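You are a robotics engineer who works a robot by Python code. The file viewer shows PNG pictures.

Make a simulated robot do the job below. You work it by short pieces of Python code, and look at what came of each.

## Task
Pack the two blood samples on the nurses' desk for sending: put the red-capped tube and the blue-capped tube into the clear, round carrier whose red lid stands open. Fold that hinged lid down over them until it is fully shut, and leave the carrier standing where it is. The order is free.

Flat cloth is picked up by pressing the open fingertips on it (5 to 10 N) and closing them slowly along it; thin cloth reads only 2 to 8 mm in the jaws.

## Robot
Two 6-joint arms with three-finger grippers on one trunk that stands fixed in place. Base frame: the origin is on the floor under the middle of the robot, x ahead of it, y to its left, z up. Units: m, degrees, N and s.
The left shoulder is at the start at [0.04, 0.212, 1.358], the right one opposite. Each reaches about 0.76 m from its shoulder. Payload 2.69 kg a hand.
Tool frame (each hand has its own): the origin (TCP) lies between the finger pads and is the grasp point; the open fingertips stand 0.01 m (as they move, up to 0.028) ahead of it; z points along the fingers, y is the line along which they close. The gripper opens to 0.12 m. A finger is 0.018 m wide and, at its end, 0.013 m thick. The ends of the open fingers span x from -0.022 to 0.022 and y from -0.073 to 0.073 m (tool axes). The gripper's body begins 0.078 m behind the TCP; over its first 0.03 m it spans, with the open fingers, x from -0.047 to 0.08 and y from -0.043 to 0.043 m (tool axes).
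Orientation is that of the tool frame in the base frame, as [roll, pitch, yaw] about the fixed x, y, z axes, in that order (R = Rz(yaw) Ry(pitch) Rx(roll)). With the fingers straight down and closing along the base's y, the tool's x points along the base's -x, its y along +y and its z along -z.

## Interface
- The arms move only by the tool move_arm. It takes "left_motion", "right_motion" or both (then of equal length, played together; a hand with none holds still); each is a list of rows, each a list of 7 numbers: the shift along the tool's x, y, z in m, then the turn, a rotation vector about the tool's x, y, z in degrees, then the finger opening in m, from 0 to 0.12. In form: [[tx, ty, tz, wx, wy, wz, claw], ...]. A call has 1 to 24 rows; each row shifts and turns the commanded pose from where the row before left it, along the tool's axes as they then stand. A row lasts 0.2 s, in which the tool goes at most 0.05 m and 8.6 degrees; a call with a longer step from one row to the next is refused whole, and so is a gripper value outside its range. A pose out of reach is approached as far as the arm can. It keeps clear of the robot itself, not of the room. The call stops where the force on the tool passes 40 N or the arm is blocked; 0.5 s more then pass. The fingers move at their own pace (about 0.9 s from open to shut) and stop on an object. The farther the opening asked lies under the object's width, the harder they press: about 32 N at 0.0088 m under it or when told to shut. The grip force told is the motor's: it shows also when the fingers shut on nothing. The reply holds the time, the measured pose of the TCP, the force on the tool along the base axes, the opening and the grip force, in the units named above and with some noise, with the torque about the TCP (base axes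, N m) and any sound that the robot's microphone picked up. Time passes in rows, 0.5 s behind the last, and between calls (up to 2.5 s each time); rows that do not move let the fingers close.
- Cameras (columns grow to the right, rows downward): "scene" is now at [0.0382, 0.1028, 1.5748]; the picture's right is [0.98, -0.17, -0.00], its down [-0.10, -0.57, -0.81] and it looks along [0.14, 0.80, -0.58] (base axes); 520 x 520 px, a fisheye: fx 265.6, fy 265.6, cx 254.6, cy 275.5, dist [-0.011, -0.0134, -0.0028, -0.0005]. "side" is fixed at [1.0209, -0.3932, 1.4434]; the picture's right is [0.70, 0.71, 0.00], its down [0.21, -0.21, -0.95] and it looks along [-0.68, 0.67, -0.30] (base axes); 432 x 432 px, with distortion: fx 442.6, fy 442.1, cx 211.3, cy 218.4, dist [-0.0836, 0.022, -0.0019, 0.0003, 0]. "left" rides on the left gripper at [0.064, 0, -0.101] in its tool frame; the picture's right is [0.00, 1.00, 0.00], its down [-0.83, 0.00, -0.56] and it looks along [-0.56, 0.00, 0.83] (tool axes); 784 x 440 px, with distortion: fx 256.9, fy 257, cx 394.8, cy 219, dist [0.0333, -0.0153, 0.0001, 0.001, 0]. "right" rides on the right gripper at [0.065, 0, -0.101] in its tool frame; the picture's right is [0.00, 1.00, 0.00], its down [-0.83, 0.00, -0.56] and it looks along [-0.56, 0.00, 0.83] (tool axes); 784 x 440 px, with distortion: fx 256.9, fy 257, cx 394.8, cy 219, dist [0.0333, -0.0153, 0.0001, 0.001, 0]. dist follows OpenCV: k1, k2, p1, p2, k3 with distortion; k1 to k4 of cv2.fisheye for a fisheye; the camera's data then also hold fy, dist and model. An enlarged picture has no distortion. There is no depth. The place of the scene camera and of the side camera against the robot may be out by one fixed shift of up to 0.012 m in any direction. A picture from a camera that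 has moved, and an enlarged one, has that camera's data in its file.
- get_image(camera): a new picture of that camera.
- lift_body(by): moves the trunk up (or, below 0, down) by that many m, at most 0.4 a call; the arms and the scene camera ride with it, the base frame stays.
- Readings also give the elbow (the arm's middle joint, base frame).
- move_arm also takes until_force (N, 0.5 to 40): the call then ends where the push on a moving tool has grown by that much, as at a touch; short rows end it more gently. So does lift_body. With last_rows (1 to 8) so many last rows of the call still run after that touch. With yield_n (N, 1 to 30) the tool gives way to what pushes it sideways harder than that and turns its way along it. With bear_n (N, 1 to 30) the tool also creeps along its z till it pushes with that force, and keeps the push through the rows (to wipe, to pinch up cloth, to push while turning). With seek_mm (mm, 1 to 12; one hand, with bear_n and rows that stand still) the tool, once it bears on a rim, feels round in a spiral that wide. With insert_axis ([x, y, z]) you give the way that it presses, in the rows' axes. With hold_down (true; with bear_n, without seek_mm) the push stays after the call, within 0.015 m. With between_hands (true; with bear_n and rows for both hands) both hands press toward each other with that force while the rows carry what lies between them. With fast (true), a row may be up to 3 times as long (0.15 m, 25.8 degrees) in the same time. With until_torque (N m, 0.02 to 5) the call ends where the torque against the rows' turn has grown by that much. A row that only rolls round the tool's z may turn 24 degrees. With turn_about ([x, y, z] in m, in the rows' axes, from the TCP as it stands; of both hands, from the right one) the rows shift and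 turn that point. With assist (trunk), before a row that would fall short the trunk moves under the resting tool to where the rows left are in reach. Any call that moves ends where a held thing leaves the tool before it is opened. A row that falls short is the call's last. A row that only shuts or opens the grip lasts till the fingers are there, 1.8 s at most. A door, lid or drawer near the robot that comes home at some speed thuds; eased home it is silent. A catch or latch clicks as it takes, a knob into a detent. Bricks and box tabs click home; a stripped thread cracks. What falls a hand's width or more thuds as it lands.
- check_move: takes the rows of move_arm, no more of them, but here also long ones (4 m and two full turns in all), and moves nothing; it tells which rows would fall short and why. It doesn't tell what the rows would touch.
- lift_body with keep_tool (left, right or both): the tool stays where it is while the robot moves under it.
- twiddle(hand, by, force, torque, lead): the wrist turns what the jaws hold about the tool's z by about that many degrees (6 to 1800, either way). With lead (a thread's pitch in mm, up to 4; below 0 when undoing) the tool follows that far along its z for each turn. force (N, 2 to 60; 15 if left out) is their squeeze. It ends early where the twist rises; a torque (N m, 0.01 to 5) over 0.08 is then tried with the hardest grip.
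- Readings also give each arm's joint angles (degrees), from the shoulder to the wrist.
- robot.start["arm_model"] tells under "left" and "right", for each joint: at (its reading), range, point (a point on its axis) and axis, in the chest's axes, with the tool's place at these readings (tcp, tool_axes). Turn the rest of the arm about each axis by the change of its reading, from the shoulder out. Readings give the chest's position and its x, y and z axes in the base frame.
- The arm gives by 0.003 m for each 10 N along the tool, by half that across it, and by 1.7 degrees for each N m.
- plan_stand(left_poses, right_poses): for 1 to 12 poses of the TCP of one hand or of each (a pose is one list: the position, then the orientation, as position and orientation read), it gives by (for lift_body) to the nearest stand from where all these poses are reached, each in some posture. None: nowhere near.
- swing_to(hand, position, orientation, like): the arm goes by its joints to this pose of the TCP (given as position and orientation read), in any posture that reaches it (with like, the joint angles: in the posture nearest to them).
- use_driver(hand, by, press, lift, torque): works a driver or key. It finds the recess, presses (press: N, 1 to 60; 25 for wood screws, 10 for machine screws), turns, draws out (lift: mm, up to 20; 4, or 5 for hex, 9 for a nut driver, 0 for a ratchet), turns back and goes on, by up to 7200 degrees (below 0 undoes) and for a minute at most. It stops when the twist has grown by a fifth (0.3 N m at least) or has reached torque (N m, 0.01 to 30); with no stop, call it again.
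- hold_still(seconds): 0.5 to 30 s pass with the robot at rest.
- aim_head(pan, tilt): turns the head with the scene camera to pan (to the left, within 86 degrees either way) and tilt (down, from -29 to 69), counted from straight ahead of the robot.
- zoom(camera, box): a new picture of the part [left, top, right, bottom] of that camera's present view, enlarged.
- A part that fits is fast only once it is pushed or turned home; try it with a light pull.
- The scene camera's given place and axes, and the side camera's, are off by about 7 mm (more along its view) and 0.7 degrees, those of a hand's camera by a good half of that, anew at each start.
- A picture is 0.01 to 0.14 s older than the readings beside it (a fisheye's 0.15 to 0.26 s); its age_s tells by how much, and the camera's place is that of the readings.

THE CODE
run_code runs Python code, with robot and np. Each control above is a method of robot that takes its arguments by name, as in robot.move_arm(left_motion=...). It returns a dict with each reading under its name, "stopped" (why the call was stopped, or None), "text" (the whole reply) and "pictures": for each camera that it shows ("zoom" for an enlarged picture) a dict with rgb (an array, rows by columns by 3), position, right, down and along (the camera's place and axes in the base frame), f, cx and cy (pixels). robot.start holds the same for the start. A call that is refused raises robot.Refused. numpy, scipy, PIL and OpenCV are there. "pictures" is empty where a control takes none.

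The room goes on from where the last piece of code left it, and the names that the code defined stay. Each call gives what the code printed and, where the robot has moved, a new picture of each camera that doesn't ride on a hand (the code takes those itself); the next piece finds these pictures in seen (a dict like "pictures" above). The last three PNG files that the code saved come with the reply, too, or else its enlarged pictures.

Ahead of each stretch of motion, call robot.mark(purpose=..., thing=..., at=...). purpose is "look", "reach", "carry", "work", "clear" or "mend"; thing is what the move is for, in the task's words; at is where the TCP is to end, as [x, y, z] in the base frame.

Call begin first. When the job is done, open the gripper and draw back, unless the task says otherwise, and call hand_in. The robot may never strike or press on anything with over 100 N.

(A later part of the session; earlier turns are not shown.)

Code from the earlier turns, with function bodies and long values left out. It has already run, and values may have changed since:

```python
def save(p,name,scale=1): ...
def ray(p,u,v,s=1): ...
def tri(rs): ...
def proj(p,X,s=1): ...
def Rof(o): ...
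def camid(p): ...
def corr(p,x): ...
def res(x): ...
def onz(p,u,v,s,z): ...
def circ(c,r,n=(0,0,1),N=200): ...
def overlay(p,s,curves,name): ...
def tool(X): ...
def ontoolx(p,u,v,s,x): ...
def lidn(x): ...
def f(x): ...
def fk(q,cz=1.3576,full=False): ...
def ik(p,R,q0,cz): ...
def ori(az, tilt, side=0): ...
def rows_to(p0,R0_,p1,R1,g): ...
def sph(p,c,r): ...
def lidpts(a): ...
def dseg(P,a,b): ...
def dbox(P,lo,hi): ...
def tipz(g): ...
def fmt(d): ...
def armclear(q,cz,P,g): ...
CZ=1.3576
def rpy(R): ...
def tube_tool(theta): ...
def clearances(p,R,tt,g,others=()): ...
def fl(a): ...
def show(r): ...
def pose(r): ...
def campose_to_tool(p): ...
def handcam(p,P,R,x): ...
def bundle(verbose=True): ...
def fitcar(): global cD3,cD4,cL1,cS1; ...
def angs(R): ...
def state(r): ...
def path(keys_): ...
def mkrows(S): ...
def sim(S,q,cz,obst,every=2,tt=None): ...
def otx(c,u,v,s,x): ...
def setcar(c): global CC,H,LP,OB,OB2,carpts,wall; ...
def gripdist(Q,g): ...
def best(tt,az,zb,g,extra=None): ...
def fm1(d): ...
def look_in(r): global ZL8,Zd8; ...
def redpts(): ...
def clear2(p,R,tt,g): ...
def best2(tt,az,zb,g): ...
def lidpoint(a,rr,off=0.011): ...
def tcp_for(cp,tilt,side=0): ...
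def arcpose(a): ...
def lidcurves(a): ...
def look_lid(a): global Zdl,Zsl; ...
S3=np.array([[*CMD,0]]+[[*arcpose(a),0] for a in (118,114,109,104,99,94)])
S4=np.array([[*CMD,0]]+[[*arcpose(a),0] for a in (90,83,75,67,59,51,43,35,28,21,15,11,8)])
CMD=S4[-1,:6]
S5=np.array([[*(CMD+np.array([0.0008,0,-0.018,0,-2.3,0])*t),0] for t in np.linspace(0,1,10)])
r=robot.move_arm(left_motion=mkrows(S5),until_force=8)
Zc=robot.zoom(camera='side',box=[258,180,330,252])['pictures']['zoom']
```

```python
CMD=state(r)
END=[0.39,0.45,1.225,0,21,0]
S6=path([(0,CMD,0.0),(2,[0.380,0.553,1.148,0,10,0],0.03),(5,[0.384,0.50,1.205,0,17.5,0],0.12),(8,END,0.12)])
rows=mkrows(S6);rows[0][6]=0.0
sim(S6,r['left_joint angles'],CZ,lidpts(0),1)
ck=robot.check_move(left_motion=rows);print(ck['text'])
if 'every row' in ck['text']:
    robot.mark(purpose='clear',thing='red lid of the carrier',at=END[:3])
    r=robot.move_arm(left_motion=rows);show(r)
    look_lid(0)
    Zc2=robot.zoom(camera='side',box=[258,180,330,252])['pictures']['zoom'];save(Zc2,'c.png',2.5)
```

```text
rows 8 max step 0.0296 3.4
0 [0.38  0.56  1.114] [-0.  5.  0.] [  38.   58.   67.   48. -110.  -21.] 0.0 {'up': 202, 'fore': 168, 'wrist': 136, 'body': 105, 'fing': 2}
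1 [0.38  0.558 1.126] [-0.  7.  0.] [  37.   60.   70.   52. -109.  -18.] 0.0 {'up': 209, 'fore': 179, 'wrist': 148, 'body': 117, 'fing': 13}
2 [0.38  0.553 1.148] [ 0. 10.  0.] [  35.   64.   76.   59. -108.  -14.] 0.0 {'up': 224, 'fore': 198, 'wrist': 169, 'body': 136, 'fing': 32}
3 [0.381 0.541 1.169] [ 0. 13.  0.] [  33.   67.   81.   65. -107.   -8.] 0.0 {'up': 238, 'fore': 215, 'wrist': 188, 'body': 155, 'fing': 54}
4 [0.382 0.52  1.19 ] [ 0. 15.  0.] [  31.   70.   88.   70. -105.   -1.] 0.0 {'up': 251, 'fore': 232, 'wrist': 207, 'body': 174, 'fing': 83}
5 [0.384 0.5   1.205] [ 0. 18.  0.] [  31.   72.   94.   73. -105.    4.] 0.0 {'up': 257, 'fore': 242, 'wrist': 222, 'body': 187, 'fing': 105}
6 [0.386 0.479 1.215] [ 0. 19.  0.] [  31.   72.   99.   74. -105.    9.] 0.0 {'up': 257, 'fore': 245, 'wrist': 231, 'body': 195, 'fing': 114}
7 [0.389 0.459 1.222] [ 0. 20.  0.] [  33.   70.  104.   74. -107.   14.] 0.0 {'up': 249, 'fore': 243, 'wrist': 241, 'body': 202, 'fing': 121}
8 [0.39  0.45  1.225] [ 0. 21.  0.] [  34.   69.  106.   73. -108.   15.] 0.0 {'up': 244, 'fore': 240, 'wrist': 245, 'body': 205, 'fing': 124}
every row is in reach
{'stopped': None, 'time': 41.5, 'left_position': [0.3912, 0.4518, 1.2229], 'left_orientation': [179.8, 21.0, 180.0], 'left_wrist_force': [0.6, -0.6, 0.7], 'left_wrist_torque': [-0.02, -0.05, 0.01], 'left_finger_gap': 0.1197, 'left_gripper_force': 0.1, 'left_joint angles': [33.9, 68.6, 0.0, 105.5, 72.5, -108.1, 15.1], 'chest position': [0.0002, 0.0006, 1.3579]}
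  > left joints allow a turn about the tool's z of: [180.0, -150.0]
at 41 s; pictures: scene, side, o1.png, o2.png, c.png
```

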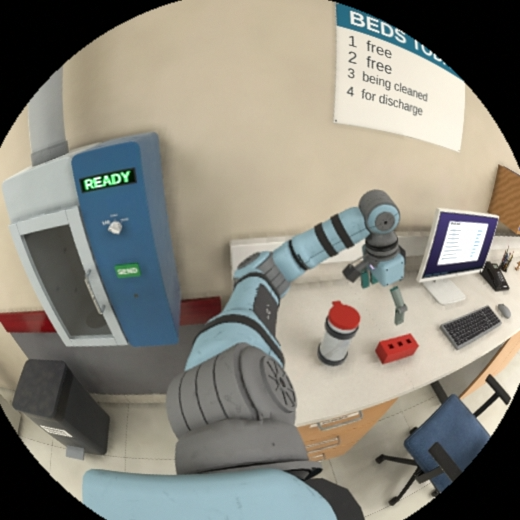

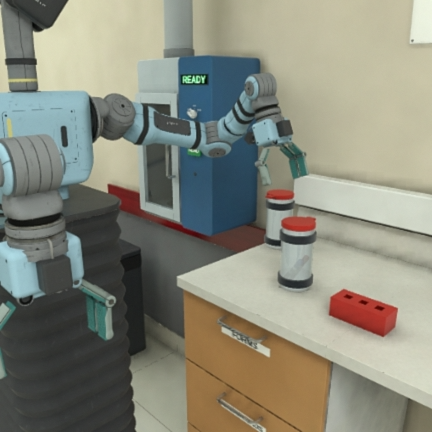

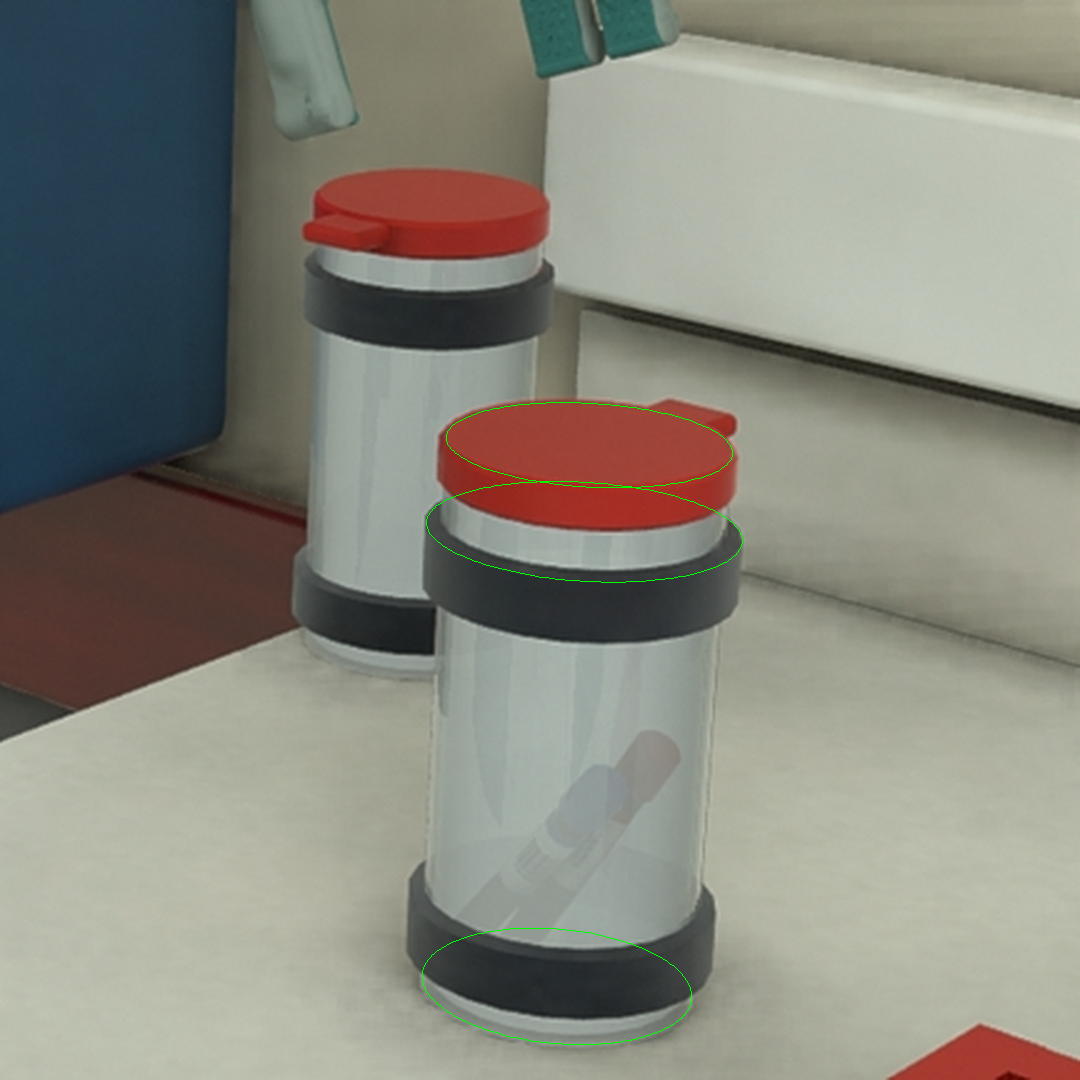

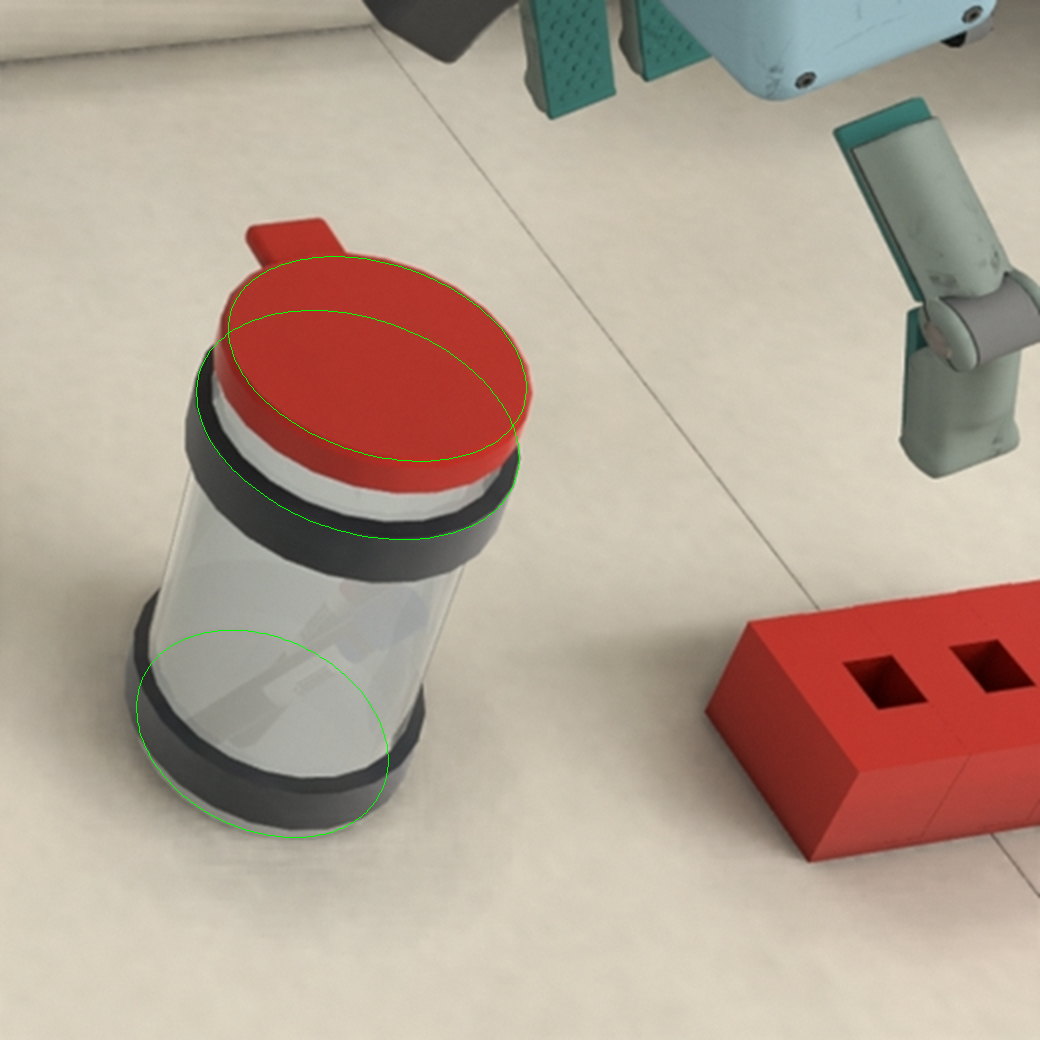

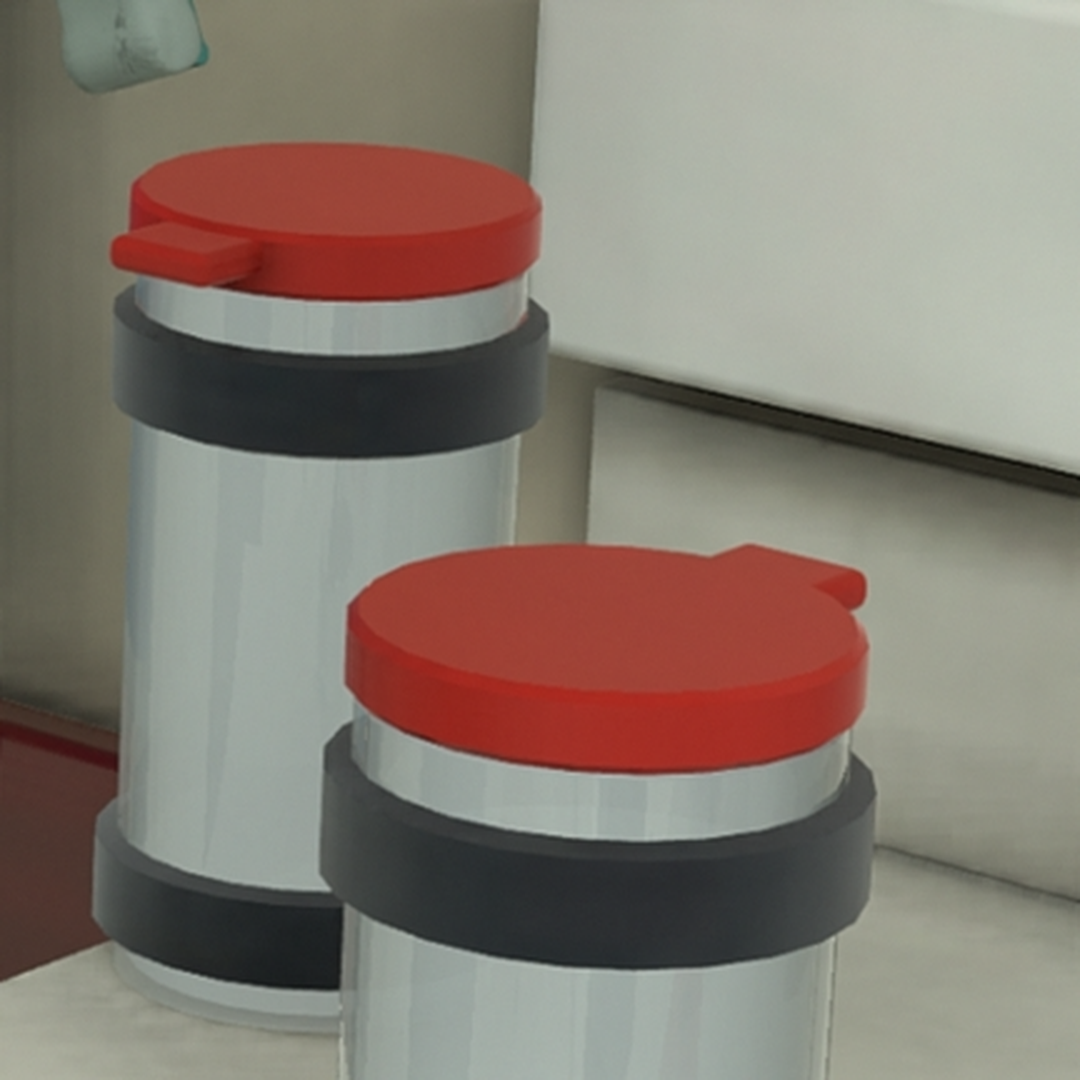

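Request:
hand_in()

```text
Handed in.
```

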